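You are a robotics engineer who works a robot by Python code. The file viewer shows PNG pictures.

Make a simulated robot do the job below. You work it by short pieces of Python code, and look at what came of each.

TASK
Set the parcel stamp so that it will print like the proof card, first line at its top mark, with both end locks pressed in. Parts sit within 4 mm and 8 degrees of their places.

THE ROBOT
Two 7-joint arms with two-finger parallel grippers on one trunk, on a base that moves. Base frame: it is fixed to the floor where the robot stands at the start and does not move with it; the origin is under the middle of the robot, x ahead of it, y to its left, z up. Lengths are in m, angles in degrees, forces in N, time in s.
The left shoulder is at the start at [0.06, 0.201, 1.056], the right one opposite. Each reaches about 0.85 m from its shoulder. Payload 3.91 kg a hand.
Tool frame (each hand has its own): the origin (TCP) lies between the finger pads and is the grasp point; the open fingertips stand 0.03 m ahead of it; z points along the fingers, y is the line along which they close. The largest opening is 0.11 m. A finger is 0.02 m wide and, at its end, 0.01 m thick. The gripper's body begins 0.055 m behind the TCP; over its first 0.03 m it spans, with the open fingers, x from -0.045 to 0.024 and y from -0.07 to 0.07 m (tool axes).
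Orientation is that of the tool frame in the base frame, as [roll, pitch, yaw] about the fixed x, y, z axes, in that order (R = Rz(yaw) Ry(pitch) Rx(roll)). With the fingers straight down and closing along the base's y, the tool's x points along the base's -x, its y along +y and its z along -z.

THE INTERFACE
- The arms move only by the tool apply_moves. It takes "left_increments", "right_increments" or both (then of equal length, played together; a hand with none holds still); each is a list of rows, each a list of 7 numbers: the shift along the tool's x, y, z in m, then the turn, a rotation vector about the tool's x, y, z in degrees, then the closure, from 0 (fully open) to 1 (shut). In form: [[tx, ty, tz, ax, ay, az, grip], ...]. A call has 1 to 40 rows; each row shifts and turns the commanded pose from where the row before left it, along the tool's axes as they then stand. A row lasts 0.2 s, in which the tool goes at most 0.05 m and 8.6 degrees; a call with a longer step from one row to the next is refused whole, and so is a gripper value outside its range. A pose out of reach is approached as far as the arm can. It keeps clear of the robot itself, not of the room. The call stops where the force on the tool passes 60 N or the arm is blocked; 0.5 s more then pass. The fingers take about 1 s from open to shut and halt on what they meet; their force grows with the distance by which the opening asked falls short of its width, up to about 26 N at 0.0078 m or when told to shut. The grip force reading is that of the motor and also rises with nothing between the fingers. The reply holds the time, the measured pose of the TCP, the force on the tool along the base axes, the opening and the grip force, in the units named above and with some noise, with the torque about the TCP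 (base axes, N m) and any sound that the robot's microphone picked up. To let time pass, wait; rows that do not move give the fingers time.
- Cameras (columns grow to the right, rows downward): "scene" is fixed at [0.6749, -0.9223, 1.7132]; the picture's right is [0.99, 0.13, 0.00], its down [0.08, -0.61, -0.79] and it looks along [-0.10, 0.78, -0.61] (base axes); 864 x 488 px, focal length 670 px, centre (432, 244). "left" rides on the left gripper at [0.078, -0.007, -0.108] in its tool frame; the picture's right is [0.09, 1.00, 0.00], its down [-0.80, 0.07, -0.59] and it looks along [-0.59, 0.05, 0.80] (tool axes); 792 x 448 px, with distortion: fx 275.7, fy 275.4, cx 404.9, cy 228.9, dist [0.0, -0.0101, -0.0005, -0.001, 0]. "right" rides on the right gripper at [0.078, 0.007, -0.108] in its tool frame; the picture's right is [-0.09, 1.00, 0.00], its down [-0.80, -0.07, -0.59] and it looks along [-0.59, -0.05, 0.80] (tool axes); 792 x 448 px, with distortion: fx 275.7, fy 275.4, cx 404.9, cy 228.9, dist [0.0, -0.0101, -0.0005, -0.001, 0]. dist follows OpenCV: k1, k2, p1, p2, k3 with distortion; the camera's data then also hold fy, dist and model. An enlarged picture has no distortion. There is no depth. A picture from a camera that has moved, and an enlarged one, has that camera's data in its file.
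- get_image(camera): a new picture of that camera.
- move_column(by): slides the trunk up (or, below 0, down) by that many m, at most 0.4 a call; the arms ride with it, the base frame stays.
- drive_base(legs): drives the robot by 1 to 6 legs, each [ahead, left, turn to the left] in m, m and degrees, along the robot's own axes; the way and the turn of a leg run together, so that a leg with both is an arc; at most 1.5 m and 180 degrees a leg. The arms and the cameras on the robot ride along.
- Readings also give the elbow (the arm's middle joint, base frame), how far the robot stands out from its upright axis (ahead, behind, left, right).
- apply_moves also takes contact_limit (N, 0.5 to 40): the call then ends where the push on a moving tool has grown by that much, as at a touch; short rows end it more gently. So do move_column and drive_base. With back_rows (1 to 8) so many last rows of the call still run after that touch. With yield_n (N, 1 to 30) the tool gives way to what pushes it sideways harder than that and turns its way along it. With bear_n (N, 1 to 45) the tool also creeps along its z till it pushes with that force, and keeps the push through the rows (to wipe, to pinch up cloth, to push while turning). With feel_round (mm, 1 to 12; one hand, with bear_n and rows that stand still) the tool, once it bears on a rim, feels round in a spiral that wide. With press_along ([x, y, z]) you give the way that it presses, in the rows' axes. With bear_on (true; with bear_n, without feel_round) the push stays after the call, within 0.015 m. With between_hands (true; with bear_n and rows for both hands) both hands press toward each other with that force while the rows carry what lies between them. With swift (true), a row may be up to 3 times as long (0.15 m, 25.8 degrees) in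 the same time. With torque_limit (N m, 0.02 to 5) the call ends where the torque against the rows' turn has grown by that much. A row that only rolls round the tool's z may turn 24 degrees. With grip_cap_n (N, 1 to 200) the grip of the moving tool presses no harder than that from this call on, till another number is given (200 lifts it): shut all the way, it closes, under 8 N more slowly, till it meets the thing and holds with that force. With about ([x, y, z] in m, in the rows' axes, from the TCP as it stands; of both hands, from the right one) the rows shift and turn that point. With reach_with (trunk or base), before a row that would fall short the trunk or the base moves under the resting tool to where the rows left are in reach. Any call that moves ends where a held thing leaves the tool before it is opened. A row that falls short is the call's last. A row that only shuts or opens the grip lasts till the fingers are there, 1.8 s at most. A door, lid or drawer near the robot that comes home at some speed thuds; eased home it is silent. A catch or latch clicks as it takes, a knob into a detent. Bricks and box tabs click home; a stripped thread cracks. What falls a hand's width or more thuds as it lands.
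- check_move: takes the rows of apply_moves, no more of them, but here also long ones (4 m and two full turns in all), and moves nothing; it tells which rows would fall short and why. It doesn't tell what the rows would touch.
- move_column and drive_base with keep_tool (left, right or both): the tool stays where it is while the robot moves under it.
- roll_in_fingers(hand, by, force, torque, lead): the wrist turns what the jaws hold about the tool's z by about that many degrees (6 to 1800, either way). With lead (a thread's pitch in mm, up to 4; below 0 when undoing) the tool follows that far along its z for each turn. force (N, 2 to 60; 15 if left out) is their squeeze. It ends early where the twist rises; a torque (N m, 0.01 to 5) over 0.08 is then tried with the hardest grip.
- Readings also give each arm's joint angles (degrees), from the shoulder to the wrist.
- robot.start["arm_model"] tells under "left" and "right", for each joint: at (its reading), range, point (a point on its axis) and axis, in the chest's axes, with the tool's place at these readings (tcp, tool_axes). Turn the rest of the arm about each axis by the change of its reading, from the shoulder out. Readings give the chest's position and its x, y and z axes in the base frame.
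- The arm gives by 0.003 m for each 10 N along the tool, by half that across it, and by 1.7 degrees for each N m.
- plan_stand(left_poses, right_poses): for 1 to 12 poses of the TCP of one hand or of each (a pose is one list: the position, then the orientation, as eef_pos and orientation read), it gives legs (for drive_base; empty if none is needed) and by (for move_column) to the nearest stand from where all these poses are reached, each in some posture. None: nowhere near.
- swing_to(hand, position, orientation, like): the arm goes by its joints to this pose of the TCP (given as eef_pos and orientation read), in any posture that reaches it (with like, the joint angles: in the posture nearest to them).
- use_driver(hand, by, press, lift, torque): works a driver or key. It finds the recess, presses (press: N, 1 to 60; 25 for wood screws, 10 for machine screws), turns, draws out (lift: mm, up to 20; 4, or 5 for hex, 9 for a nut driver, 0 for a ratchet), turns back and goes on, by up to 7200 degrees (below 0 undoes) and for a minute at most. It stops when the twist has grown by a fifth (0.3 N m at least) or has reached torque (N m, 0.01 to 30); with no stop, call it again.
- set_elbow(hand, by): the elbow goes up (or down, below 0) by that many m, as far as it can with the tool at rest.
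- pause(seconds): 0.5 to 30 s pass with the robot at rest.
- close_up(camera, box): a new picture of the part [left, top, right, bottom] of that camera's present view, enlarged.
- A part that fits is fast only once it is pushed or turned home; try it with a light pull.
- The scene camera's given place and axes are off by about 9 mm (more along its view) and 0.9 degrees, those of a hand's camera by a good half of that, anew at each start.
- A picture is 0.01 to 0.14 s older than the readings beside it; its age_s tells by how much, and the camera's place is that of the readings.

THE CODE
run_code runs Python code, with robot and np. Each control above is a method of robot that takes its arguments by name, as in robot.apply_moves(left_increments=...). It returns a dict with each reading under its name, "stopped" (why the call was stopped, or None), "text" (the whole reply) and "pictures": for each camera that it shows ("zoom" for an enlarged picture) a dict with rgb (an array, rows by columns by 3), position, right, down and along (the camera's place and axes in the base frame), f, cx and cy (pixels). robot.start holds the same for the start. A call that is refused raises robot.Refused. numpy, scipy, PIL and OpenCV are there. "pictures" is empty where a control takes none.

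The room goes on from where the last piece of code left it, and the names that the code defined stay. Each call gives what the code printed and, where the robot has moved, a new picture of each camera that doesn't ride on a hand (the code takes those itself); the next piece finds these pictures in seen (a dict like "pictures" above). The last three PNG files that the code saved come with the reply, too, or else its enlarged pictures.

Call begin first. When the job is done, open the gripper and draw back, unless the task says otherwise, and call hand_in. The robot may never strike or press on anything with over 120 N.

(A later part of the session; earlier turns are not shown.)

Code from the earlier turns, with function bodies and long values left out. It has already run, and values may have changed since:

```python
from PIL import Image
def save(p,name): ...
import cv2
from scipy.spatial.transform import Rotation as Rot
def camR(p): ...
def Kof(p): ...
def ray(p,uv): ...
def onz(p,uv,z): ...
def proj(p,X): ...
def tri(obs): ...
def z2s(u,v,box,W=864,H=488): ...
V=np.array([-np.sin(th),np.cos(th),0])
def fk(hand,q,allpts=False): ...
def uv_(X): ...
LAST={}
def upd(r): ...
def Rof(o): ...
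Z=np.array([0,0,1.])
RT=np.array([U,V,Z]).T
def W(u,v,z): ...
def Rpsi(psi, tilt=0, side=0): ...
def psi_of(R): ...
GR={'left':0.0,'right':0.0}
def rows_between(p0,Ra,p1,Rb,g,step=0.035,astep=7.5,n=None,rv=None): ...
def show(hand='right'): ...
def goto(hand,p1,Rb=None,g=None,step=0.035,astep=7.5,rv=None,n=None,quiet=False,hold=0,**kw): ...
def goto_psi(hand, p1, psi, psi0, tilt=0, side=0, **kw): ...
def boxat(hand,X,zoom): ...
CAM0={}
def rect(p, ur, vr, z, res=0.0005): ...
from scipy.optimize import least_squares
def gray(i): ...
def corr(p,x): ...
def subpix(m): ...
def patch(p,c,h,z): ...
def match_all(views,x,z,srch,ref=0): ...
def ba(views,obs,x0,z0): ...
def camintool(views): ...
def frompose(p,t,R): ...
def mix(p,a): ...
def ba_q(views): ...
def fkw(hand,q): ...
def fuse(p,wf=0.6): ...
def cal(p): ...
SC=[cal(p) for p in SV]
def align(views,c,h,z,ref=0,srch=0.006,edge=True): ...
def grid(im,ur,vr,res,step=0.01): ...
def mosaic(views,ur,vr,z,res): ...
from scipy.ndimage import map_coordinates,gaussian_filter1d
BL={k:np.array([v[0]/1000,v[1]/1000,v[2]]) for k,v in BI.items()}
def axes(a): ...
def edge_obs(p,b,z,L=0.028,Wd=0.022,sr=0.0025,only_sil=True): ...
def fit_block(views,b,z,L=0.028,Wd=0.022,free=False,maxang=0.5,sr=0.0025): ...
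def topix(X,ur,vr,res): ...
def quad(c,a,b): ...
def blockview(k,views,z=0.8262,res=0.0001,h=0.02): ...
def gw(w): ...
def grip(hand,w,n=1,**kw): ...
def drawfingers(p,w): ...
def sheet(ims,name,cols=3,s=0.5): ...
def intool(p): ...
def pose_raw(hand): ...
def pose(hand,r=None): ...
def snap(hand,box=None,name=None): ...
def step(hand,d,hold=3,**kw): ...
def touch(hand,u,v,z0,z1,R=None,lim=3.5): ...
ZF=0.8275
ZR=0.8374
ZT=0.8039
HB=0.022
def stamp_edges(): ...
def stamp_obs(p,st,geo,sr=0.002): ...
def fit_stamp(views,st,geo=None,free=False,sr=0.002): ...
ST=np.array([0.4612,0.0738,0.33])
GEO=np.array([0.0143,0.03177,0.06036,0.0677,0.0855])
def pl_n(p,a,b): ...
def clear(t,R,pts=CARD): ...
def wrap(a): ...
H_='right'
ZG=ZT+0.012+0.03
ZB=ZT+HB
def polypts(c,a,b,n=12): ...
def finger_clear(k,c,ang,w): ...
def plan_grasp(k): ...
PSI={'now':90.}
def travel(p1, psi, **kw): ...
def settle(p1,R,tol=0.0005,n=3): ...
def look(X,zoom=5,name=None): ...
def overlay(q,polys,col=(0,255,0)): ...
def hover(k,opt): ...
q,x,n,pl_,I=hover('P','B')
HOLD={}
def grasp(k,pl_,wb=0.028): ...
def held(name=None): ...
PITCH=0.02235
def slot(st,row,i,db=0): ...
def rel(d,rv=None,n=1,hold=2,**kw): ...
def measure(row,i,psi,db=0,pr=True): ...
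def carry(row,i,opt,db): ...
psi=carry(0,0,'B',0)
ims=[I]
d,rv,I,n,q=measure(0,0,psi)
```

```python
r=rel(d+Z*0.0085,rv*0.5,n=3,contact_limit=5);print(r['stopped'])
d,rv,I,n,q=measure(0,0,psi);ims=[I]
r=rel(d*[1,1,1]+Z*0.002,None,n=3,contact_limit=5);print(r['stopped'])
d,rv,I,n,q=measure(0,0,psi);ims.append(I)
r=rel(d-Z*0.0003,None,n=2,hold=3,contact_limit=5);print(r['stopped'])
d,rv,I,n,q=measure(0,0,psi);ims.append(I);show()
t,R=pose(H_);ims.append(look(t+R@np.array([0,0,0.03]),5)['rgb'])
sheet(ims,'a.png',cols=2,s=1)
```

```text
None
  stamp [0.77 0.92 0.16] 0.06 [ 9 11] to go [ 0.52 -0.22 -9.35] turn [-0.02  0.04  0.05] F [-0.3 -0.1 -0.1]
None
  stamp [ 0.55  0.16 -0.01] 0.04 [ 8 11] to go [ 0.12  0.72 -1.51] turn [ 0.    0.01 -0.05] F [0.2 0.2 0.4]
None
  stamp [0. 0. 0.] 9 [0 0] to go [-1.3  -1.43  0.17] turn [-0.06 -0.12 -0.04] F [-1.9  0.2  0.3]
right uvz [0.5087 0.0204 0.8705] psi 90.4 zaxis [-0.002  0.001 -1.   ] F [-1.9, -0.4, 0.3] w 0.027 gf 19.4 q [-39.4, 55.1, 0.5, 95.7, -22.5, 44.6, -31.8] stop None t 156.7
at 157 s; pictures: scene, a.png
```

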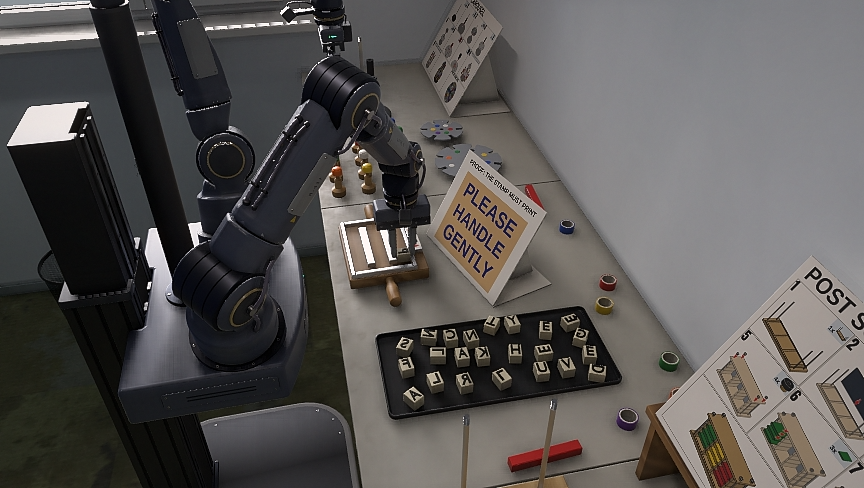

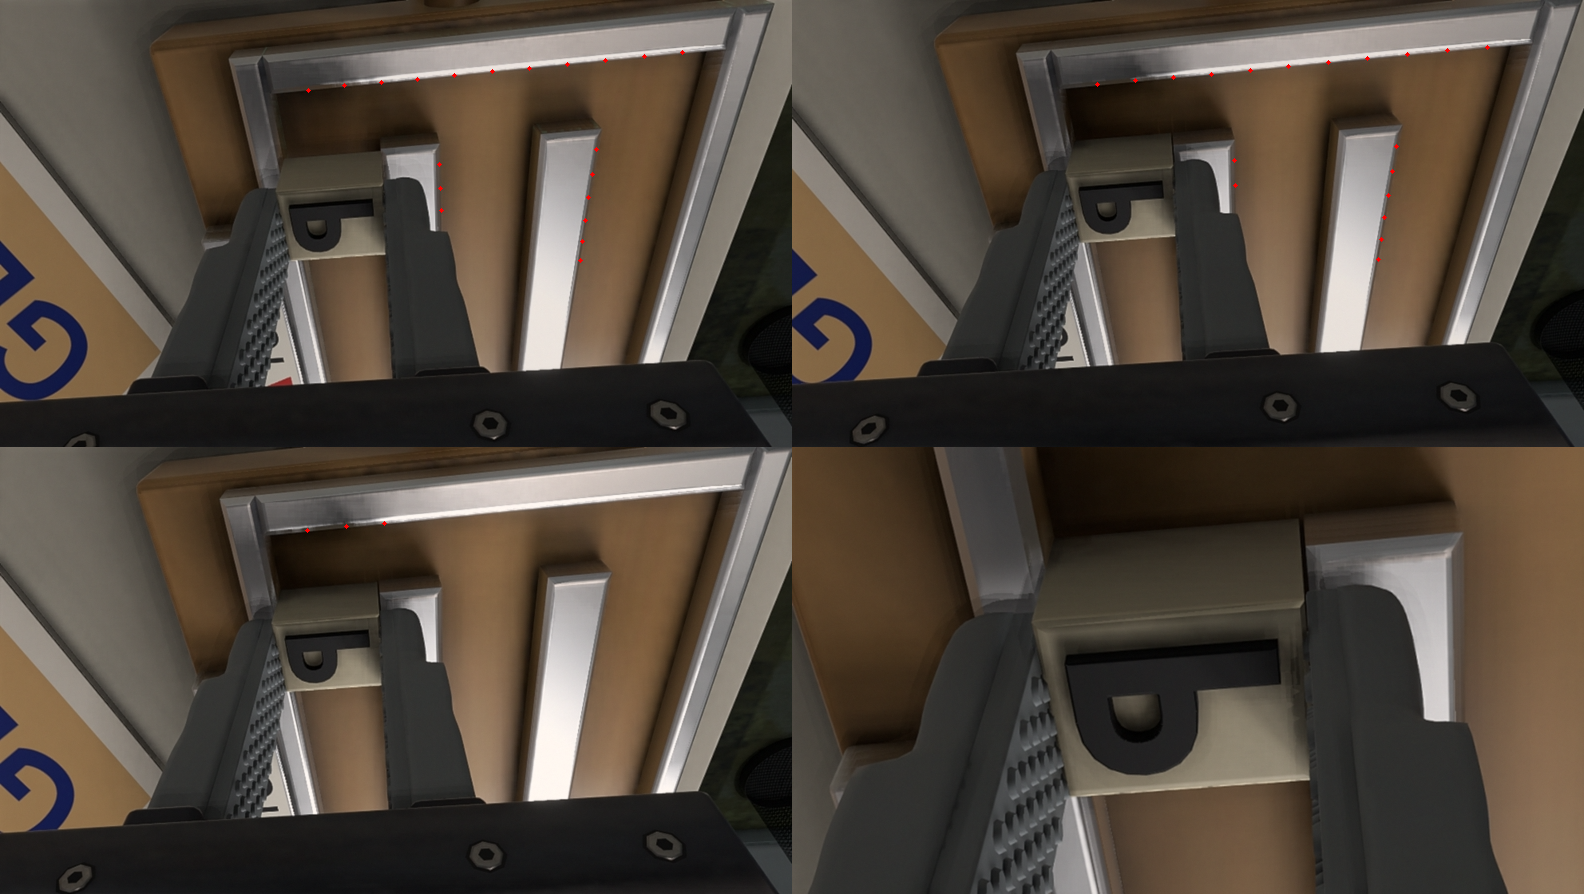

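```python
def stamp_obs(p,st,geo,sr=0.0028):
    if 'c' not in p or 'v2' not in p:
        I=p['rgb'].astype(np.float32);p['c']=I[...,0]-1.08*I[...,2];p['s']=I[...,0]+I[...,2]+1;p['v2']=1
    ax=axes(st[2]);c=W(st[0],st[1],ZR-0.0014);out=[];H,Wd=p['c'].shape
    ds=np.arange(-sr,sr,0.0001)
    for (a,s,gi,ns,pl) in stamp_edges():
        n=ax[a]*ns;t=ax[1-a]
        for x in pl:
            e=c+ax[a]*s*geo[gi]+t*x;vw=p['position']-e;sl=(vw@n)/vw[2]
            if sl>0.015 or sl<-0.95: continue
            pts=(e+ds[:,None,None]*n+np.array([-0.001,0,0.001])[None,:,None]*t).reshape(-1,3)
            uv=proj(p,pts)
            if uv.min()<2 or uv[:,0].max()>Wd-3 or uv[:,1].max()>H-3: continue
            C=map_coordinates(p['c'],[uv[:,1],uv[:,0]],order=1).reshape(-1,3).mean(1);S=map_coordinates(p['s'],[uv[:,1],uv[:,0]],order=1).reshape(-1,3).mean(1)
            Q=C/S;qw=Q[-6:].mean();qm=Q[:5].mean()
            if qw<0.16 or qm>0.07 or C[-6:].mean()<10 or S[:5].mean()<170: continue
            j=np.where(Q>qm+0.75*(qw-qm))[0][0];hi=C[min(j+2,len(C)-3):j+6].mean();lo=C[max(0,j-10):max(1,j-6)].mean();thr=(hi+lo)/2
            jj=np.where(C[:j+3]<thr)[0]
            if not len(jj) or jj[-1]>=len(C)-1: continue
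            j=jj[-1];d=ds[j]+0.0001*np.clip((thr-C[j])/(C[j+1]-C[j]+1e-6),0,1)
            out.append((a,s,gi,e+n*d))
    return out
st,_,e,n,ob=fit_stamp([q],ST,sr=0.003);print((st-ST)*[1000,1000,1],e,n)
print(q['rgb'][250,570],q['rgb'][250,620],q['rgb'][60,500],q['rgb'][100,500])
st,geo,e,n,ob=fit_stamp(SC,ST,free=True,sr=0.003);print(st*[1000,1000,1],geo*1000,e,n)
def measure(row,i,psi,db=0,pr=True):
    t,R=pose(H_);X=W(ST[0]+0.03*(1-row),ST[1]+(i-2.5)*PITCH*0.5,ZR)+R[:,0]*0.012
    q=look(X,2.0)
    st,_,e,n,ob=fit_stamp([q],ST,sr=0.003)
    cb=q['tcp']+q['Rt']@np.array([HOLD['x'],0,HOLD['dz']])
    d=slot(st,row,i,db)-cb;rv=Rot.from_matrix(Rpsi(psi+0.5*(st[2]+ST[2]))@q['Rt'].T).as_rotvec()
    if pr: print('  stamp',((st-ST)*[1000,1000,1]).round(2),round(e,2),n,'to go',(RT.T@d*1000).round(2),'turn',np.degrees(RT.T@rv).round(2),'F',(RT.T@LAST[H_+'_force']).round(1))
    I=q['rgb'].copy()
    for o in ob: cv2.circle(I,tuple(np.int32(proj(q,o[3])[0])),2,(255,0,0),-1)
    return d,rv,I,n,q
d,rv,I,n,q=measure(0,0,psi);Image.fromarray(I).save('a.png')
```

```text
[ 1.4755  0.9726 -0.1036] 0.029592071954895327 [12  9]
[235 229 227] [134 102  74] [255 248 242] [131  99  66]
[461.2464  73.8781   0.3272] [14.2998 31.8347 60.4461 67.7415 85.1368] 0.15946448367547272 [257  70]
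  stamp [ 1.46  0.98 -0.1 ] 0.03 [12  9] to go [ 0.07 -0.53  0.17] turn [-0.06 -0.12 -0.09] F [-1.9  0.2  0.3]
at 157 s; pictures: a.png
```

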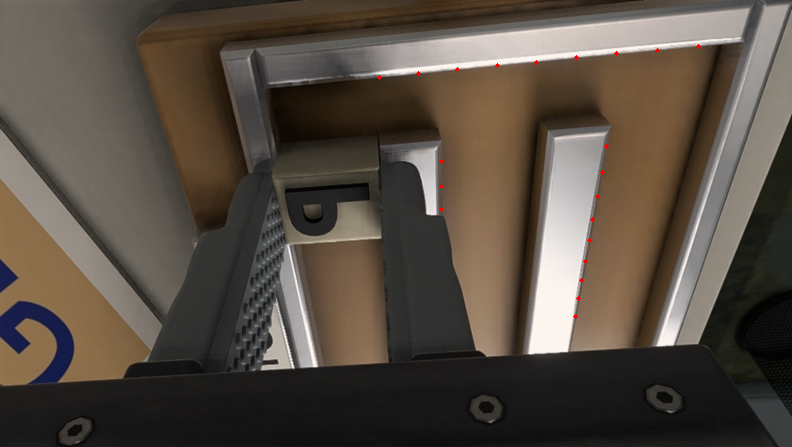

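```python
GEO[4]=0.0859
def release():
    grip(H_,0.0345,2)
    r=rel(Z*0.018,n=3,hold=0);rel(Z*0.03,n=2,hold=1)
def inspect(name='a.png',psi=None,tilt=10):
    psi=PSI['now'] if psi is None else psi
    R=Rpsi(psi,tilt);c=W(ST[0],ST[1],0.84);GR[H_]=0.0
    goto(H_,c-0.125*R[:,2],R,quiet=True,hold=3);PSI['now']=psi
    q=look(c,1.6);st,_,e,n,ob=fit_stamp([q],ST,sr=0.003);print('stamp',((st-ST)*[1000,1000,1]).round(2),round(e,2),n)
    return q,st
release();show()
q,st=inspect()
Image.fromarray(q['rgb']).save('a.png')
ur=(0.385,0.545);vr=(-0.04,0.185)
Image.fromarray(grid(rect(q,ur,vr,ZF+HB,0.00025),ur,vr,0.00025)).save('b.png')
```

```text
right uvz [0.5074 0.0222 0.9184] psi 90.4 zaxis [-0.003  0.001 -1.   ] F [-0.1, 0.4, -0.1] w 0.0351 gf 0.1 q [-40.2, 49.7, 2.1, 94.5, -21.0, 51.5, -32.7] stop None t 159.6
stamp [ 0.27  0.7  -0.03] 0.06 [46 12]
at 161 s; pictures: scene, a.png, b.png
```

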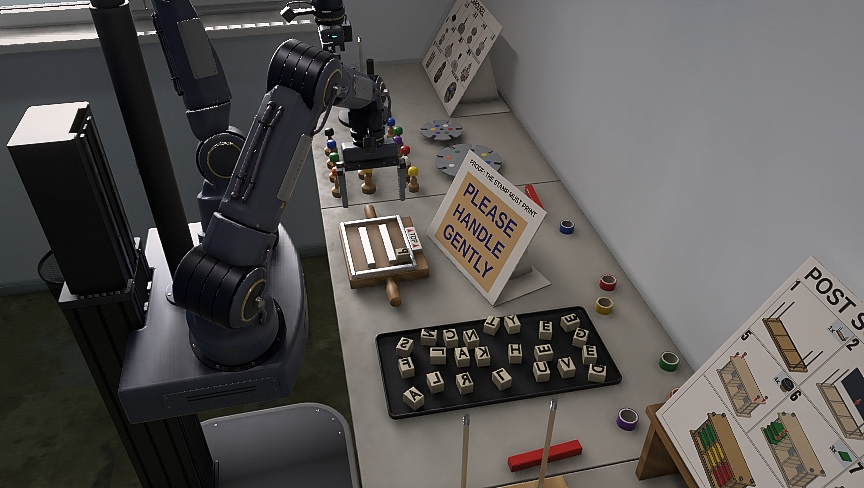

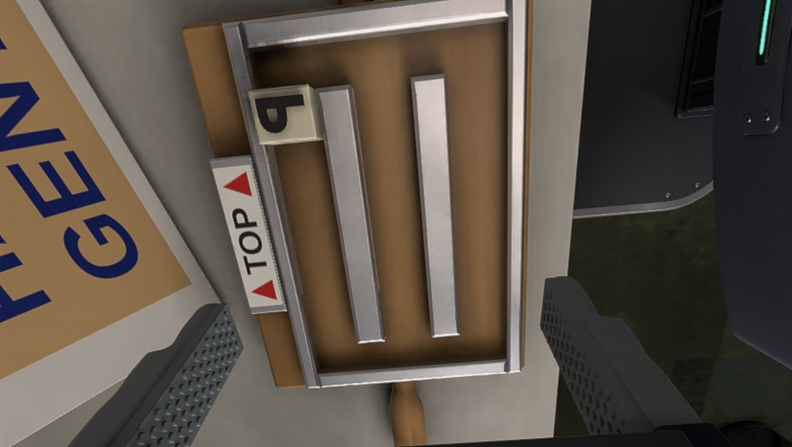

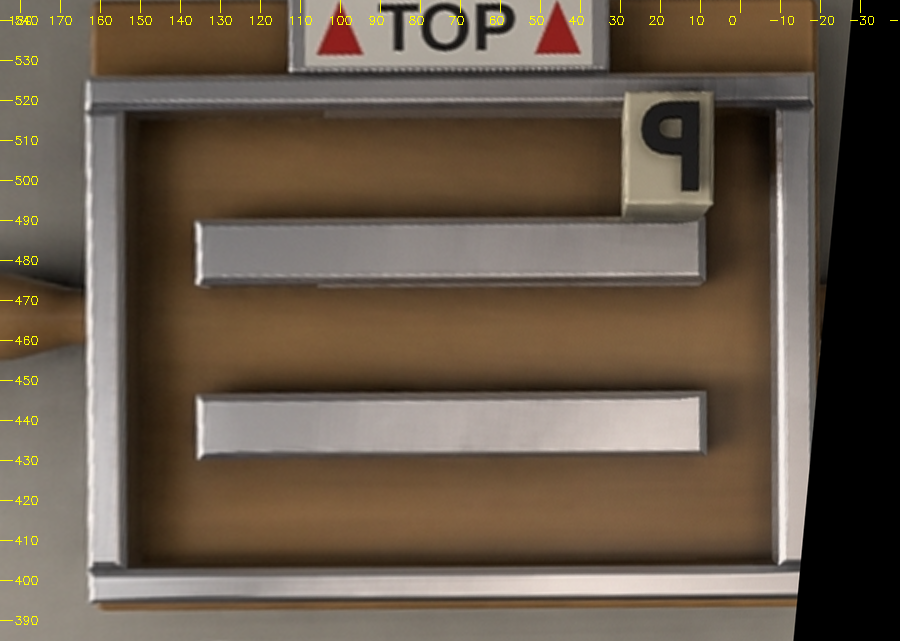

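```python
def held(name=None):
    t,R=pose(H_);p=snap(H_,boxat(H_,t+R@np.array([0,-0.008,0.026]),5));o=intool(p)
    g=gray(p['rgb']);zb=HOLD['dz'];zt_=zb-HB;out=[]
    for sx,z in((-1,zt_+0.0005),(1,zb-0.0005)):
        xs=[]
        for y in np.arange(-0.009,0.0091,0.003):
            ds=np.arange(0.006,0.017,0.00005);uv=proj(o,[[sx*d,y,z] for d in ds]);I=map_coordinates(g,[uv[:,1],uv[:,0]],order=1)
            G=-gaussian_filter1d(I,2,order=1);G[:3]=0
            j=np.argmax(G);xs.append(sx*(ds[j]-0.011))
        out.append((np.median(xs),np.std(xs)))
    x=out[1][0] if out[1][1]<0.0003 else (out[0][0] if out[0][1]<0.0003 else HOLD['x0'])
    if abs(x-HOLD['x0'])>0.002: print(' !! odd x');x=HOLD['x0']
    print(' held x (far top, near bottom) mm',np.round(np.array(out)*1000,2).tolist(),'expected',round(HOLD['x0']*1000,2),'dz',round(zb,4))
    HOLD['x']=x
    return overlay(o,[quad(np.array([x,0,z]),np.array([.011,0,0]),np.array([0,.014,0])) for z in(zb,zt_)])
def grasp(k,pl_,wb=0.028):
    w,dy,dx,psi=pl_;b=BL[k];up,lf=axes(b[2]);c=W(b[0],b[1],0)+up*dy+lf*dx;R=Rpsi(psi)
    goto(H_,c+Z*0.868,R,quiet=True,hold=1);goto(H_,c+Z*0.860,R,quiet=True,hold=1)
    r=goto(H_,c+Z*ZG,R,step=0.004,contact_limit=5,quiet=True)
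    if r['stopped']: show();raise RuntimeError('touch on the way down')
    if abs(dy)>0.0004: goto(H_,c-up*dy+Z*ZG,R,quiet=True)
    grip(H_,wb-0.007,3);t,Rc=pose(H_)
    HOLD.update(k=k,dz=t[2]-ZT,x0=(W(b[0],b[1],0)-t*[1,1,0])@Rc[:,0])
    goto(H_,t+Z*0.05,R,step=0.0125,quiet=True,hold=2)
    wd=LAST[H_+'_gripper_width'];print(' width',wd,'grip',LAST[H_+'_grip_force'])
    if not(wb-0.0045<wd<wb+0.001): raise RuntimeError('width %f'%wd)
def pick(k,opt):
    q,x,n,pl_,I1=hover(k,opt)
    grasp(k,pl_);I2=held();BL.pop(k);return [I1,I2]
def place(row,i,opt):
    db=0.0025 if i>0 else 0.0005
    psi=carry(row,i,opt,db)
    def go(h,db,lim=None,kr=1.0,n=3):
        d,rv,I,nn,q=measure(row,i,psi,db)
        r=rel(d+Z*h,rv*kr,n=n,**({'contact_limit':lim} if lim else {}))
        if r['stopped']: print('  stop:',r['stopped'][:70]);show()
        return r['stopped'],I
    s,I0=go(0.019,db,6)
    if not s: s,I=go(0.012,db,6,0.7)
    if not s: s,I=go(0.007,db,6,0.5)
    if not s: s,I=go(0.002,db,6,0.3)
    if s: return False,[I0,look(pose(H_)[0]-Z*0.03,4)['rgb']]
    s,I=go(0.0,0.0003 if i>0 else 0.0003,6,0,n=3)
    d,rv,I,nn,q=measure(row,i,psi,0)
    if abs(d@V)>0.0008 or d[2]<-0.0008:
        rel(V*(d@V)*0.7+Z*min(d[2],0),n=2,contact_limit=6);d,rv,I,nn,q=measure(row,i,psi,0)
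    t,R=pose(H_);I2=look(t+R@np.array([0,0,0.03]),4)['rgb']
    ok=abs(d[2])<0.0015 and abs(d@V)<0.002
    if ok: release()
    return ok,[I,I2]
def totray(psi):
    t,R=pose(H_);cur=PSI['now']+wrap(psi_of(R)-PSI['now'])
    travel(W(0.47,-0.09,0.925),cur,quiet=True)
    travel(W(0.52,-0.27,0.925),cur+(psi-cur)*0.6,quiet=True)
def do(k,opt,row,i):
    totray(wrap(BL[k][2]+(90 if opt=='B' else -90)))
    ims=pick(k,opt);ok,im2=place(row,i,opt);print(k,'placed' if ok else 'NOT PLACED')
    return ok,ims+im2
ok,ims=do('L1','A',0,1);sheet(ims,'a.png',cols=2,s=1)
```

```text
L1 psi 77.2 w 0.034 dy 0.0000 dx 0.0000 own 0.0030 other 0.0037
 refit [-0.3775 -0.268  -0.1947] 0.01 [0 4 0 4]
 width 0.0271 grip 20.7
 held x (far top, near bottom) mm [[-0.65, 1.28], [-0.85, 0.08]] expected -0.53 dz 0.0423
  stamp [0.78 0.64 0.04] 0.12 [36  3] to go [ -0.78   0.69 -28.18] turn [-0.23  0.05 -0.11] F [0.7 0.2 1. ]
  stamp [0.2  1.17 0.  ] 0.11 [35  3] to go [ -0.06   0.85 -19.78] turn [ 0.3  -0.11 -0.06] F [0.5 0.3 0.6]
  stamp [0.52 0.19 0.04] 0.04 [33  3] to go [  0.4    0.22 -12.62] turn [ 0.03  0.42 -0.11] F [ 0.5 -0.6 -1. ]
  stamp [0.11 1.25 0.25] 0.17 [32  3] to go [ 0.5  -0.1  -7.17] turn [ 0.03 -0.04 -0.02] F [0.8 0.4 0.5]
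  stamp [0.22 0.   0.08] 0.14 [29  0] to go [ 0.16 -3.88 -1.33] turn [-0.02 -0.13 -0.07] F [ 1.1 -0.6  0.2]
  stamp [0.37 1.08 0.01] 0.11 [30  2] to go [-0.42  0.95 -0.91] turn [-0.01 -0.11 -0.11] F [-0.6  2.2 -0.8]
  stamp [0.14 1.05 0.15] 0.16 [29  1] to go [0.03 0.93 0.06] turn [ 0.05  0.01 -0.1 ] F [-0.2  0.4  1. ]
L1 placed
at 189 s; pictures: scene, a.png
```

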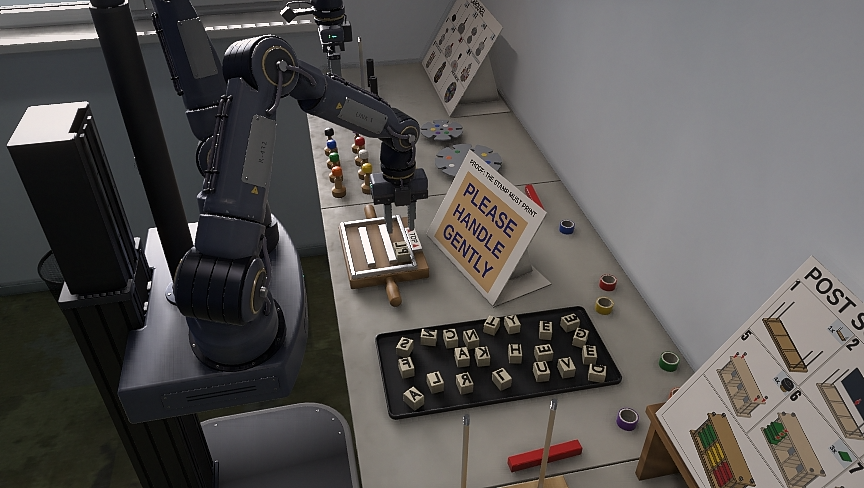

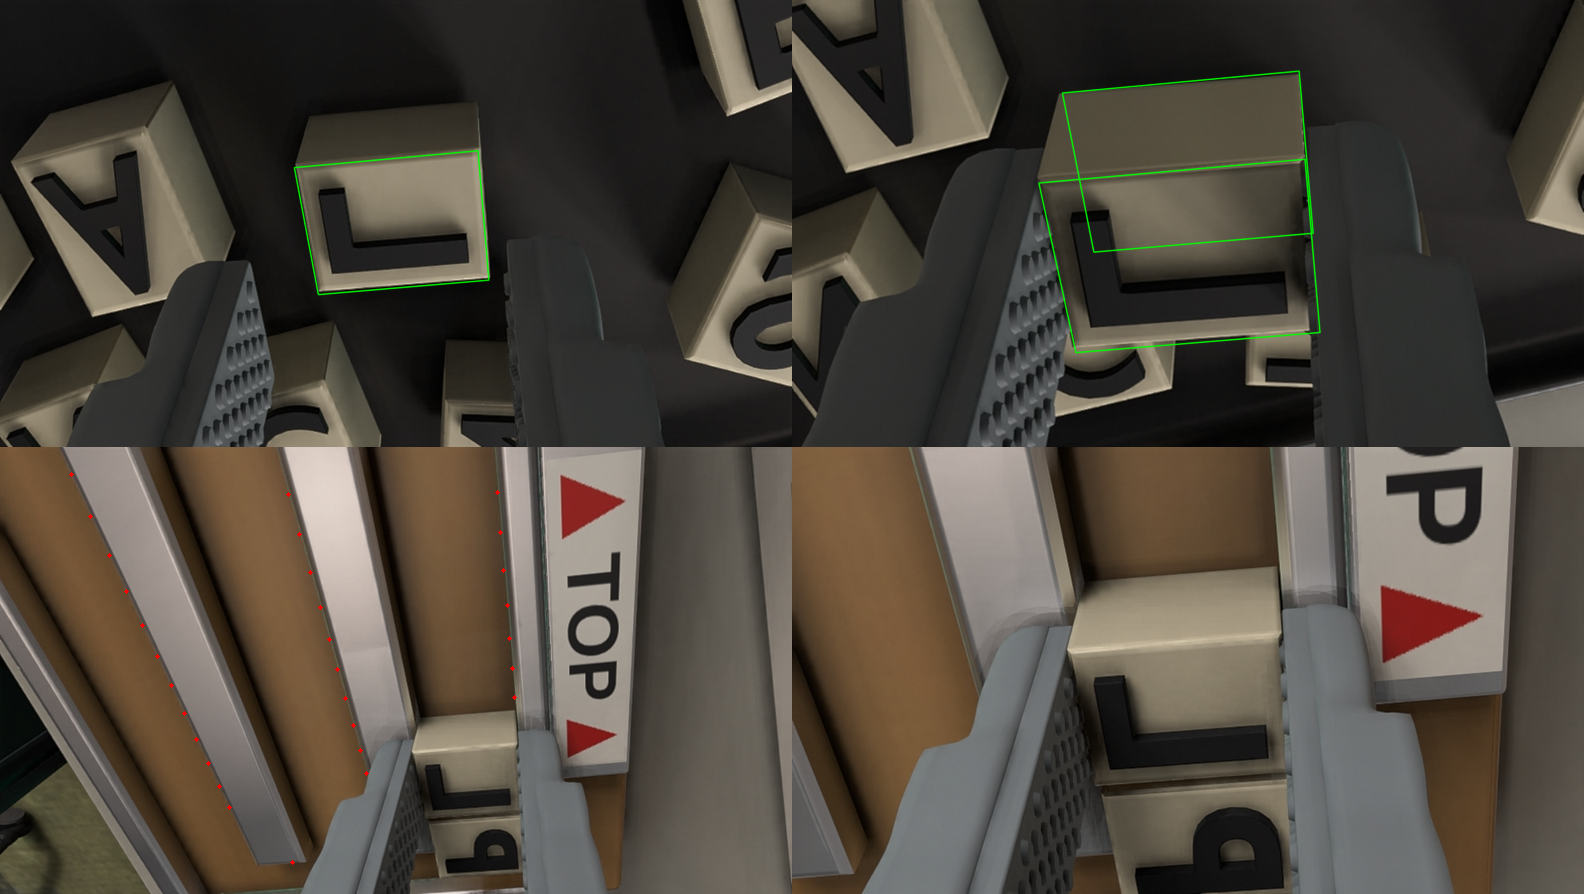

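```python
def triangles(p,st):
    out={}
    for s in(1,-1):
        a,b=axes(st[2]);c=uv_(W(st[0],st[1],0)+a*0.0825+b*s*0.029)
        I=rect(p,(c[0]-0.014,c[0]+0.014),(c[1]-0.012,c[1]+0.012),ZR+0.0002,0.0002).astype(np.float32)
        m=((I[...,0]-I[...,1])/(I[...,0]+I[...,1]+1)>0.33)&(I[...,0]>60)
        n,lab,stt,ce=cv2.connectedComponentsWithStats(m.astype(np.uint8))
        if n<2: continue
        j=1+np.argmax(stt[1:,4]);X=W(c[0]+0.014-ce[j][1]*0.0002,c[1]+0.012-ce[j][0]*0.0002,0)-W(st[0],st[1],0)
        out[s]=(X@a,X@b,stt[j,4]*0.04,stt[j,2]*0.2,stt[j,3]*0.2)
    return out
TR={1:[],-1:[]}
for p in [SC[0],SC[1],SC[3],SC[4],q]:
    s_,_,e,n,ob=fit_stamp([p],ST,sr=0.003);t=triangles(p,s_);print(((s_-ST)*[1000,1000,1]).round(2),n,{k:np.round(np.array(v)*[1000,1000,1,1,1],2) for k,v in t.items()})
```

```text
[-0.05 -0.07 -0.  ] [48 12] {1: array([79.07, 28.49, 77.32, 11.  , 13.  ]), -1: array([ 79.05, -28.79,  76.  ,  10.8 ,  13.2 ])}
[ 0.02  0.24 -0.07] [48 12] {1: array([79.19, 28.47, 75.28, 10.8 , 12.8 ]), -1: array([ 79.24, -28.82,  76.16,  10.8 ,  13.  ])}
[-0.02 -0.44 -0.09] [53 12] {1: array([79.26, 28.47, 72.4 , 10.6 , 12.4 ]), -1: array([ 79.13, -28.73,  71.08,  10.6 ,  12.6 ])}
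[ 0.22 -0.02  0.06] [48 12] {1: array([79.07, 28.57, 78.28, 11.  , 13.  ]), -1: array([ 79.04, -28.68,  74.92,  10.8 ,  12.8 ])}
[ 0.27  0.7  -0.03] [46 12] {1: array([79.13, 28.38, 74.16, 10.8 , 12.8 ]), -1: array([ 79.12, -28.86,  75.44,  10.8 ,  13.  ])}
at 189 s; pictures: none, as the robot has not moved
```

```python
TRI={1:(0.07913,0.02848),-1:(0.07913,-0.02878)}
def fit_stamp(views,st,geo=None,free=False,sr=0.003):
    geo=GEO;st0=st.copy();ob=[]
    for it in range(2):
        ob=sum([stamp_obs(p,st,geo,sr) for p in views],[])
        L_=[(o[0],o[1]*geo[o[2]],o[3]) for o in ob]
        a,b=axes(st[2])
        for p in views:
            for s,v in triangles(p,st).items():
                if 68<v[2]<84 and 10.1<v[3]<11.7 and 12.1<v[4]<13.9:
                    X=W(st[0],st[1],ZR)+a*v[0]+b*v[1];L_+=[(0,TRI[s][0],X)]*2+[(1,TRI[s][1],X)]*5;ob.append((1,s,0,X))
        if len(L_)<4: return st0,geo,9,np.zeros(2,int),ob
        A=np.array([o[0] for o in L_]);G=np.array([o[1] for o in L_]);X=np.array([o[2] for o in L_])
        def f(y):
            ax=np.array(axes(y[2]));return np.r_[1000*(np.einsum('ij,ij->i',X-W(y[0],y[1],0),ax[A])-G),(y-st0)*[80,150,0.8]]
        s=least_squares(f,st,loss='soft_l1',f_scale=0.15,x_scale=[1e-3,1e-3,1]);st=s.x
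    return st,geo,np.sqrt(np.median(s.fun[:-3]**2)),np.bincount(A,minlength=2),ob
ST=np.array([0.4616,0.0745,0.35])
ok,ims=do('E1','B',0,2)
if ok:
    ok,im2=do('A1','A',0,3);ims+=im2
sheet(ims,'a.png',cols=2,s=0.8)
```

```text
E1 psi -19.9 w 0.036 dy 0.0000 dx 0.0000 own 0.0040 other 0.0179
 refit [ 0.0003 -0.305   0.06  ] 0.0 [1 0 2 0]
 width 0.027 grip 20.3
 held x (far top, near bottom) mm [[-1.4, 0.28], [-1.25, 0.08]] expected -0.86 dz 0.0435
  stamp [-0.14  0.58 -0.12] 0.1 [30  8] to go [ -0.62   0.36 -28.48] turn [-0.15  0.22 -0.08] F [-0.3  0.2  0.4]
  stamp [ 0.16  0.58 -0.03] 0.07 [27  5] to go [  0.86   1.2  -18.94] turn [ 0.47  0.05 -0.03] F [ 0.1  0.2 -0.5]
  stamp [-0.18  0.53 -0.04] 0.07 [27  5] to go [ -0.26  -0.06 -12.93] turn [0.03 0.07 0.43] F [-0.2 -0.   0.2]
  stamp [-0.22  0.25  0.06] 0.06 [26  5] to go [ 0.82  0.63 -7.2 ] turn [ 0.04 -0.44 -0.02] F [1.  0.4 2. ]
  stamp [-0.5   1.14 -0.02] 0.11 [26  5] to go [-0.07 -2.74 -1.05] turn [-0.28  0.01 -0.08] F [-0.6  0.3 -0.1]
  stamp [-0.36  1.09 -0.01] 0.06 [24  5] to go [-0.07 -0.32 -0.5 ] turn [-0.24 -0.06 -0.09] F [ 1.2  0.1 -0.5]
E1 placed
A1 psi -3.5 w 0.036 dy 0.0000 dx 0.0000 own 0.0040 other 0.0065
 refit [-0.3837 -0.6289 -0.0823] 0.01 [0 3 0 4]
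 width 0.027 grip 21.0
 held x (far top, near bottom) mm [[-3.25, 0.12], [-1.1, 0.1]] expected -0.41 dz 0.0425
  stamp [-0.77 -0.81 -0.08] 0.08 [32  9] to go [ -1.76  -1.16 -28.16] turn [-0.36 -0.08 -0.37] F [ 0.5  0.3 -0.5]
  stamp [-0.6  -1.07 -0.  ] 0.05 [32  5] to go [  0.24  -1.01 -18.62] turn [ 0.22 -0.21  0.13] F [-0.6 -1.1  0.6]
  stamp [-0.8  -0.7  -0.08] 0.07 [32  5] to go [  1.22   0.36 -12.53] turn [-0.11  0.28  0.16] F [ 0.1  0.4 -0.9]
  stamp [-1.08 -0.75 -0.15] 0.06 [31  5] to go [-0.41  0.69 -6.64] turn [-0.09 -0.29  0.15] F [ 1.   0.3 -0.5]
  stamp [-1.03 -0.71 -0.05] 0.04 [29  5] to go [-0.08 -2.7  -1.47] turn [-0.12 -0.21  0.15] F [ 0.  -0.2 -0.3]
  stamp [-0.81 -0.   -0.01] 0.04 [29  0] to go [-0.11  0.32 -0.28] turn [-0.09 -0.18  0.13] F [-0.5 -0.2  0.5]
A1 placed
at 241 s; pictures: scene, a.png
```

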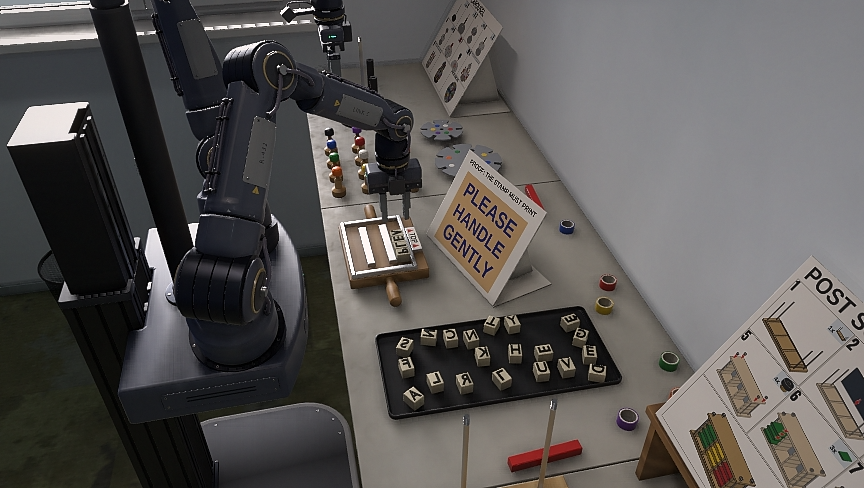

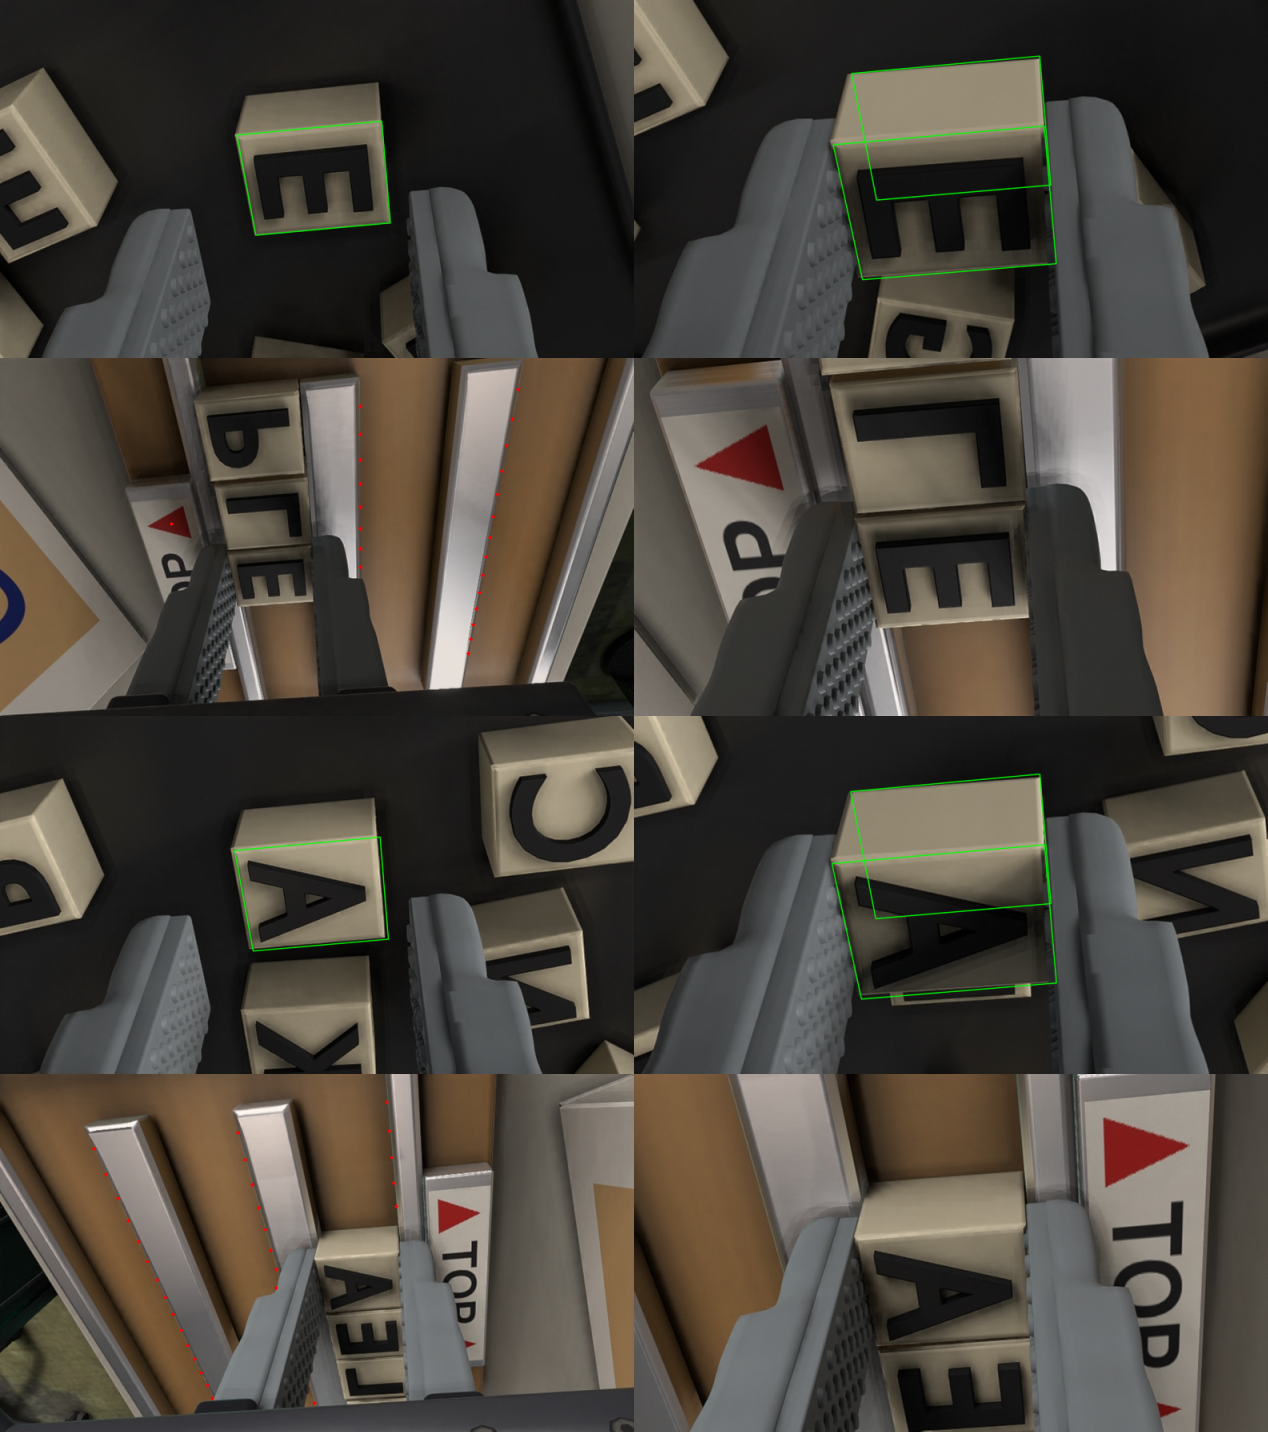

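```python
STL={'st':ST.copy()}
def measure(row,i,psi,db=0,pr=True):
    t,R=pose(H_);X=W(ST[0]+0.03*(1-row),ST[1]+(i-2.5)*PITCH*0.5,ZR)+R[:,0]*0.012
    q=look(X,2.0)
    st,_,e,n,ob=fit_stamp([q],STL['st'],sr=0.003);STL['st']=np.r_[0.4*STL['st'][:2]+0.6*st[:2],ST[2]]
    cb=q['tcp']+q['Rt']@np.array([HOLD['x'],0,HOLD['dz']])
    d=slot(st,row,i,db)-cb;rv=Rot.from_matrix(Rpsi(psi+0.5*(st[2]+ST[2]))@q['Rt'].T).as_rotvec()
    if pr: print('  st',((st-ST)*[1000,1000,1]).round(1),round(e,2),n,'go',(RT.T@d*1000).round(1),'F',(RT.T@LAST[H_+'_force']).round(1))
    I=q['rgb'].copy()
    for o in ob: cv2.circle(I,tuple(np.int32(proj(q,o[3])[0])),2,(255,0,0),-1)
    return d,rv,I,n,q
def do(k,opt,row,i):
    STL['st']=ST.copy()
    totray(wrap(BL[k][2]+(90 if opt=='B' else -90)))
    ims=pick(k,opt);ok,im2=place(row,i,opt);print(k,'placed' if ok else 'NOT PLACED')
    return ok,ims+im2
def doall(lst):
    ims=[]
    try:
        for a in lst:
            ok,im=do(*a);ims+=im
            if not ok: break
    finally:
        if ims: sheet(ims,'a.png',cols=4,s=0.55)
    return ok
def topview(psi=None,name='b.png'):
    q,st=inspect(psi=psi);ur=(0.385,0.545);vr=(-0.04,0.185)
    Image.fromarray(grid(rect(q,ur,vr,ZF+HB,0.0002),ur,vr,0.0002)).save(name);return q,st
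if doall([('S','B',0,4),('E2','B',0,5)]): q,st=topview()
```

```text
S psi -34.9 w 0.036 dy 0.0000 dx 0.0000 own 0.0040 other 0.0065
 refit [-0.7205 -0.661   0.2049] 0.01 [2 0 4 0]
 width 0.0271 grip 20.6
 held x (far top, near bottom) mm [[-1.55, 0.14], [-1.65, 0.12]] expected -0.8 dz 0.0417
  st [-0.5  0.8 -0.1] 0.08 [31 13] go [ -0.9   0.  -28. ] F [-0.8  0.5  0.4]
  st [-1.   0.8 -0.2] 0.12 [28  8] go [  0.3   0.6 -19.8] F [ 0.1  1.3 -0.5]
  st [-0.7  1.  -0.2] 0.12 [27  8] go [  0.1   0.2 -12. ] F [-1.   1.  -1.2]
  st [-1.   0.8 -0.2] 0.08 [28 13] go [ 0.1 -0.1 -7.1] F [-0.5  0.1  0.7]
  st [-0.4  0.4 -0.2] 0.11 [25  8] go [ 0.2 -2.7 -1.6] F [0.3 0.6 0.7]
  st [-0.7  1.  -0.3] 0.17 [26  8] go [ 0.  -0.6 -0.9] F [-1.2 -0.7  1.9]
  st [-0.   0.4 -0.3] 0.17 [28 13] go [ 0.1 -0.3 -0.2] F [-1.4  2.   2.2]
S placed
E2 psi 101.1 w 0.036 dy 0.0000 dx 0.0000 own 0.0040 other 0.0215
 refit [-0.9256  0.9811 -0.5757] 0.02 [4 2 4 0]
 width 0.0269 grip 20.5
 held x (far top, near bottom) mm [[-2.0, 0.06], [-1.75, 0.05]] expected -0.75 dz 0.0422
  st [-0.8  0.   0. ] 0.04 [25  9] go [ -0.7   0.  -26.8] F [-0.6  0.3 -0.6]
  st [-1.2 -0.  -0. ] 0.08 [27 13] go [  0.2   0.3 -18.7] F [-0.2 -0.9  0.2]
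  st [-1.5  0.6 -0.2] 0.22 [25  8] go [  1.3   1.2 -13.3] F [-0.7  0.  -0.1]
  st [-1.4  0.8 -0. ] 0.06 [24  8] go [ 0.1  0.2 -5.4] F [-0.3  0.2 -0.1]
  st [-0.6  1.5 -0. ] 0.07 [22  3] go [-0.  -0.1 -2.6] F [-1.6 -0.5  0.2]
  st [-1.2  1.5  0. ] 0.14 [22  3] go [ 0.  -0.5 -0.5] F [ 0.7  0.2 -0.1]
E2 placed
stamp [ 0.06 -0.83 -0.13] 0.1 [36 22]
at 298 s; pictures: scene, a.png, b.png
```

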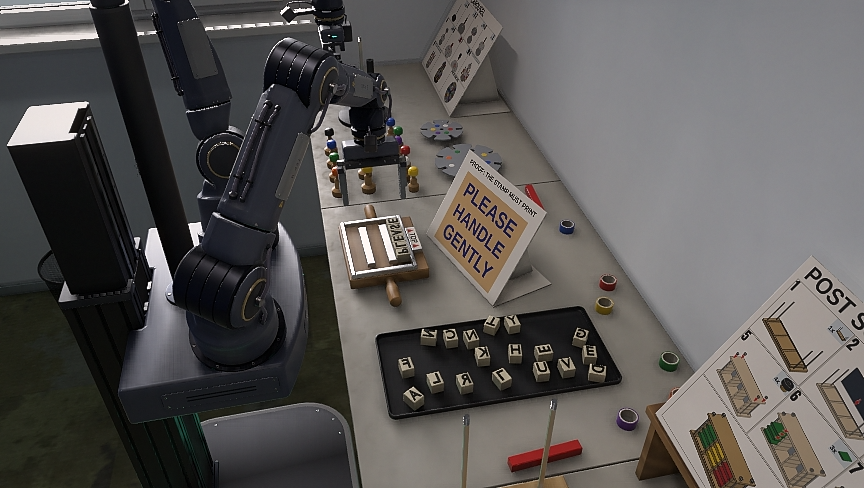

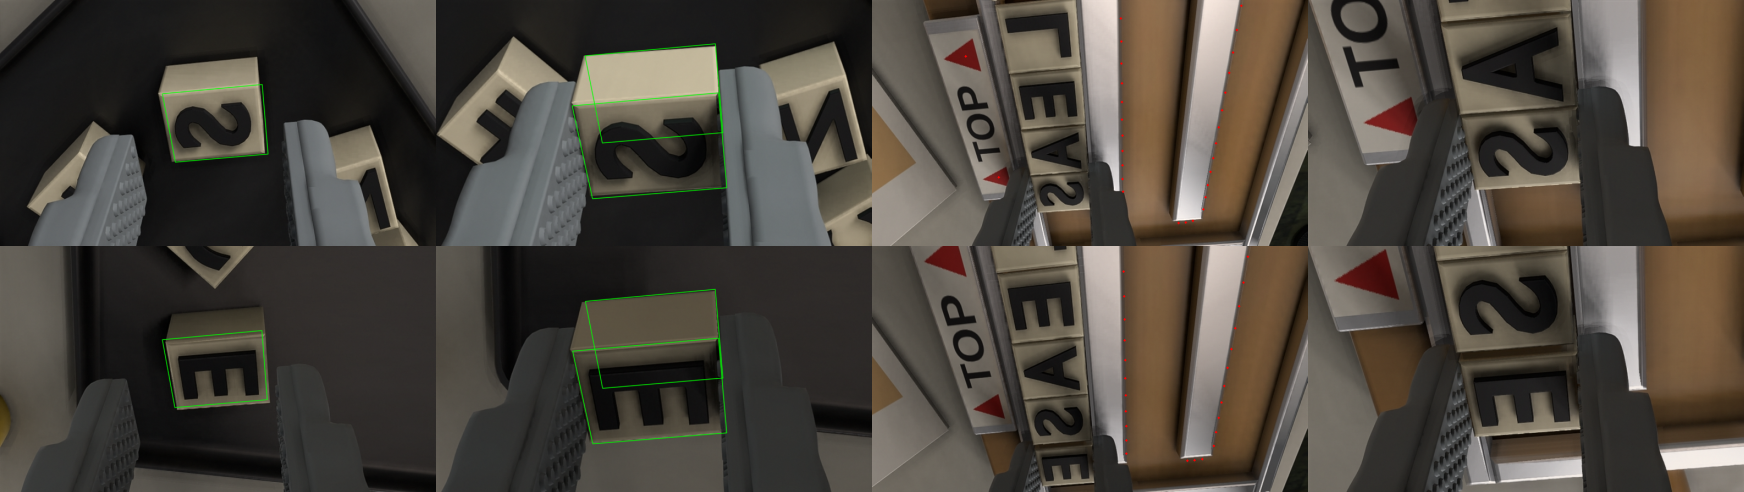

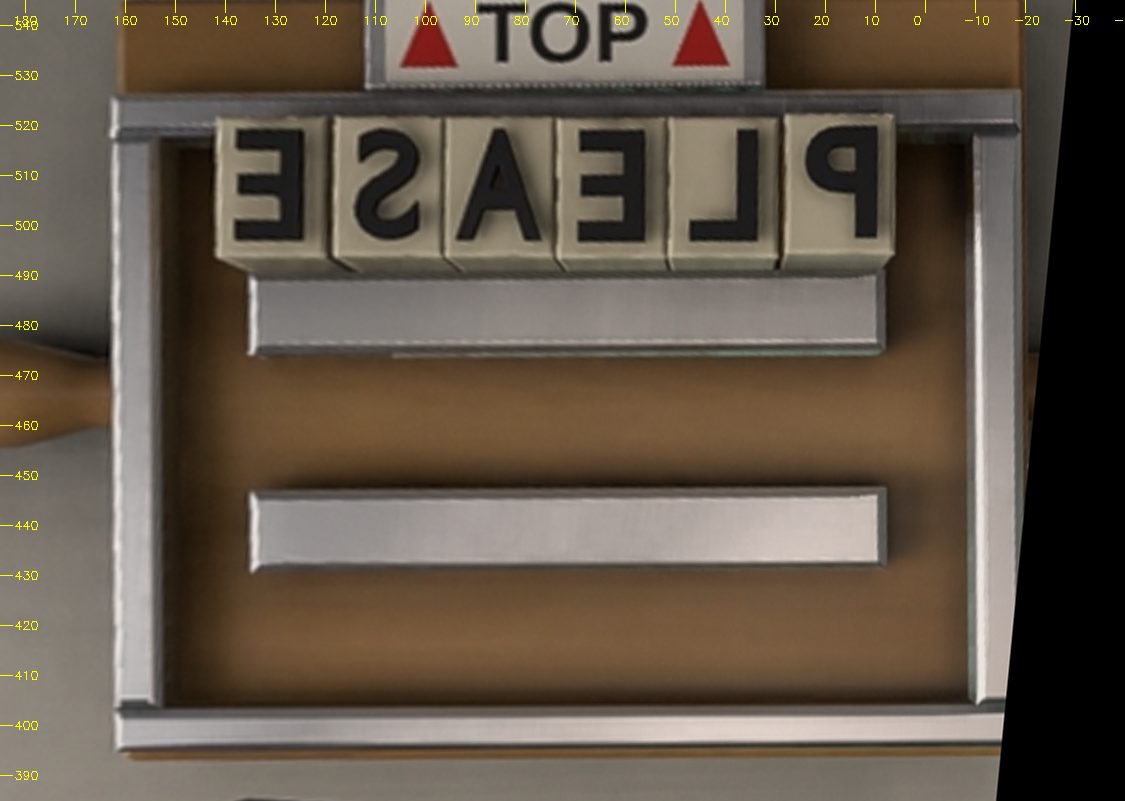

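```python
PITCH=0.02225
doall([('H','A',1,0),('A2','A',1,1)])
for k in ('N1','D','L2','E3','G','N2','T'): print(k,np.round(plan_grasp(k),4))
```

```text
H psi -13.9 w 0.036 dy 0.0000 dx 0.0000 own 0.0040 other 0.0205
 refit [-0.2142 -0.8802  0.1686] 0.0 [0 2 0 0]
 width 0.027 grip 20.0
 held x (far top, near bottom) mm [[-0.75, 1.9], [-0.75, 0.08]] expected 0.54 dz 0.042
  st [-0.1 -0.6 -0. ] 0.08 [25  5] go [ -0.8  -0.9 -27.7] F [ 0.3  0.6 -0.8]
  st [ 0.4 -0.4 -0. ] 0.04 [24  5] go [ -0.3   0.9 -18.3] F [ 0.  -0.2 -0.8]
  st [ 0.5 -0.5 -0.1] 0.04 [24  5] go [ -0.6  -1.3 -12.1] F [-0.2  0.2  0.4]
  st [ 0.3 -0.9 -0.1] 0.07 [23  5] go [-0.3 -0.2 -7. ] F [-0.3 -0.5 -0.3]
  st [ 0.4 -0.9 -0.1] 0.08 [22  5] go [-0.5 -0.1 -1.9] F [-0.6 -0.6 -0.1]
  st [-0.  -0.7  0. ] 0.05 [22  5] go [-0.2 -0.6 -0.4] F [-0.1 -0.6 -0.3]
H placed
A2 psi 29.6 w 0.036 dy 0.0000 dx 0.0000 own 0.0040 other 0.0277
 refit [ 1.1708 -0.5164 -0.5192] 0.06 [4 3 0 4]
 width 0.0268 grip 20.0
 held x (far top, near bottom) mm [[0.7, 3.1], [0.4, 0.08]] expected 0.1 dz 0.0424
  st [-0.2 -1.2  0. ] 0.12 [23  5] go [ -0.4  -2.  -27. ] F [ 0.2  0.  -0.8]
  st [-0.3 -0.9 -0. ] 0.13 [22  5] go [  0.3   0.4 -18.5] F [ 0.2 -0.4  0.1]
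  st [-0.4 -0.7  0. ] 0.18 [22  5] go [ -0.9  -0.8 -12.3] F [-0.2  0.6 -0.7]
  st [-0.6 -0.7  0. ] 0.07 [21  5] go [-0.6  1.5 -6.5] F [-0.1  0.  -0.2]
  st [-0.2 -1.4 -0. ] 0.11 [20  5] go [-0.  -2.8 -2. ] F [ 0.6 -0.3  0.6]
  st [-0.  -1.3  0. ] 0.16 [20  5] go [ 0.1 -0.3 -2. ] F [2.2 1.4 1.9]
  st [-0.3 -1.1  0.1] 0.13 [20  5] go [-0.   0.1 -1.7] F [0.9 0.7 7.6]
A2 NOT PLACED
N1 [ 0.032  -0.0005 -0.001   0.0015  0.0014]
D [0.036  0.     0.     0.004  0.0101]
L2 [0.036  0.     0.     0.004  0.0186]
E3 [0.036  0.     0.     0.004  0.0171]
G [0.036  0.     0.003  0.004  0.0036]
N2 [0.036  0.     0.     0.004  0.0036]
T [0.036  0.     0.     0.004  0.0061]
at 348 s; pictures: scene, a.png
```

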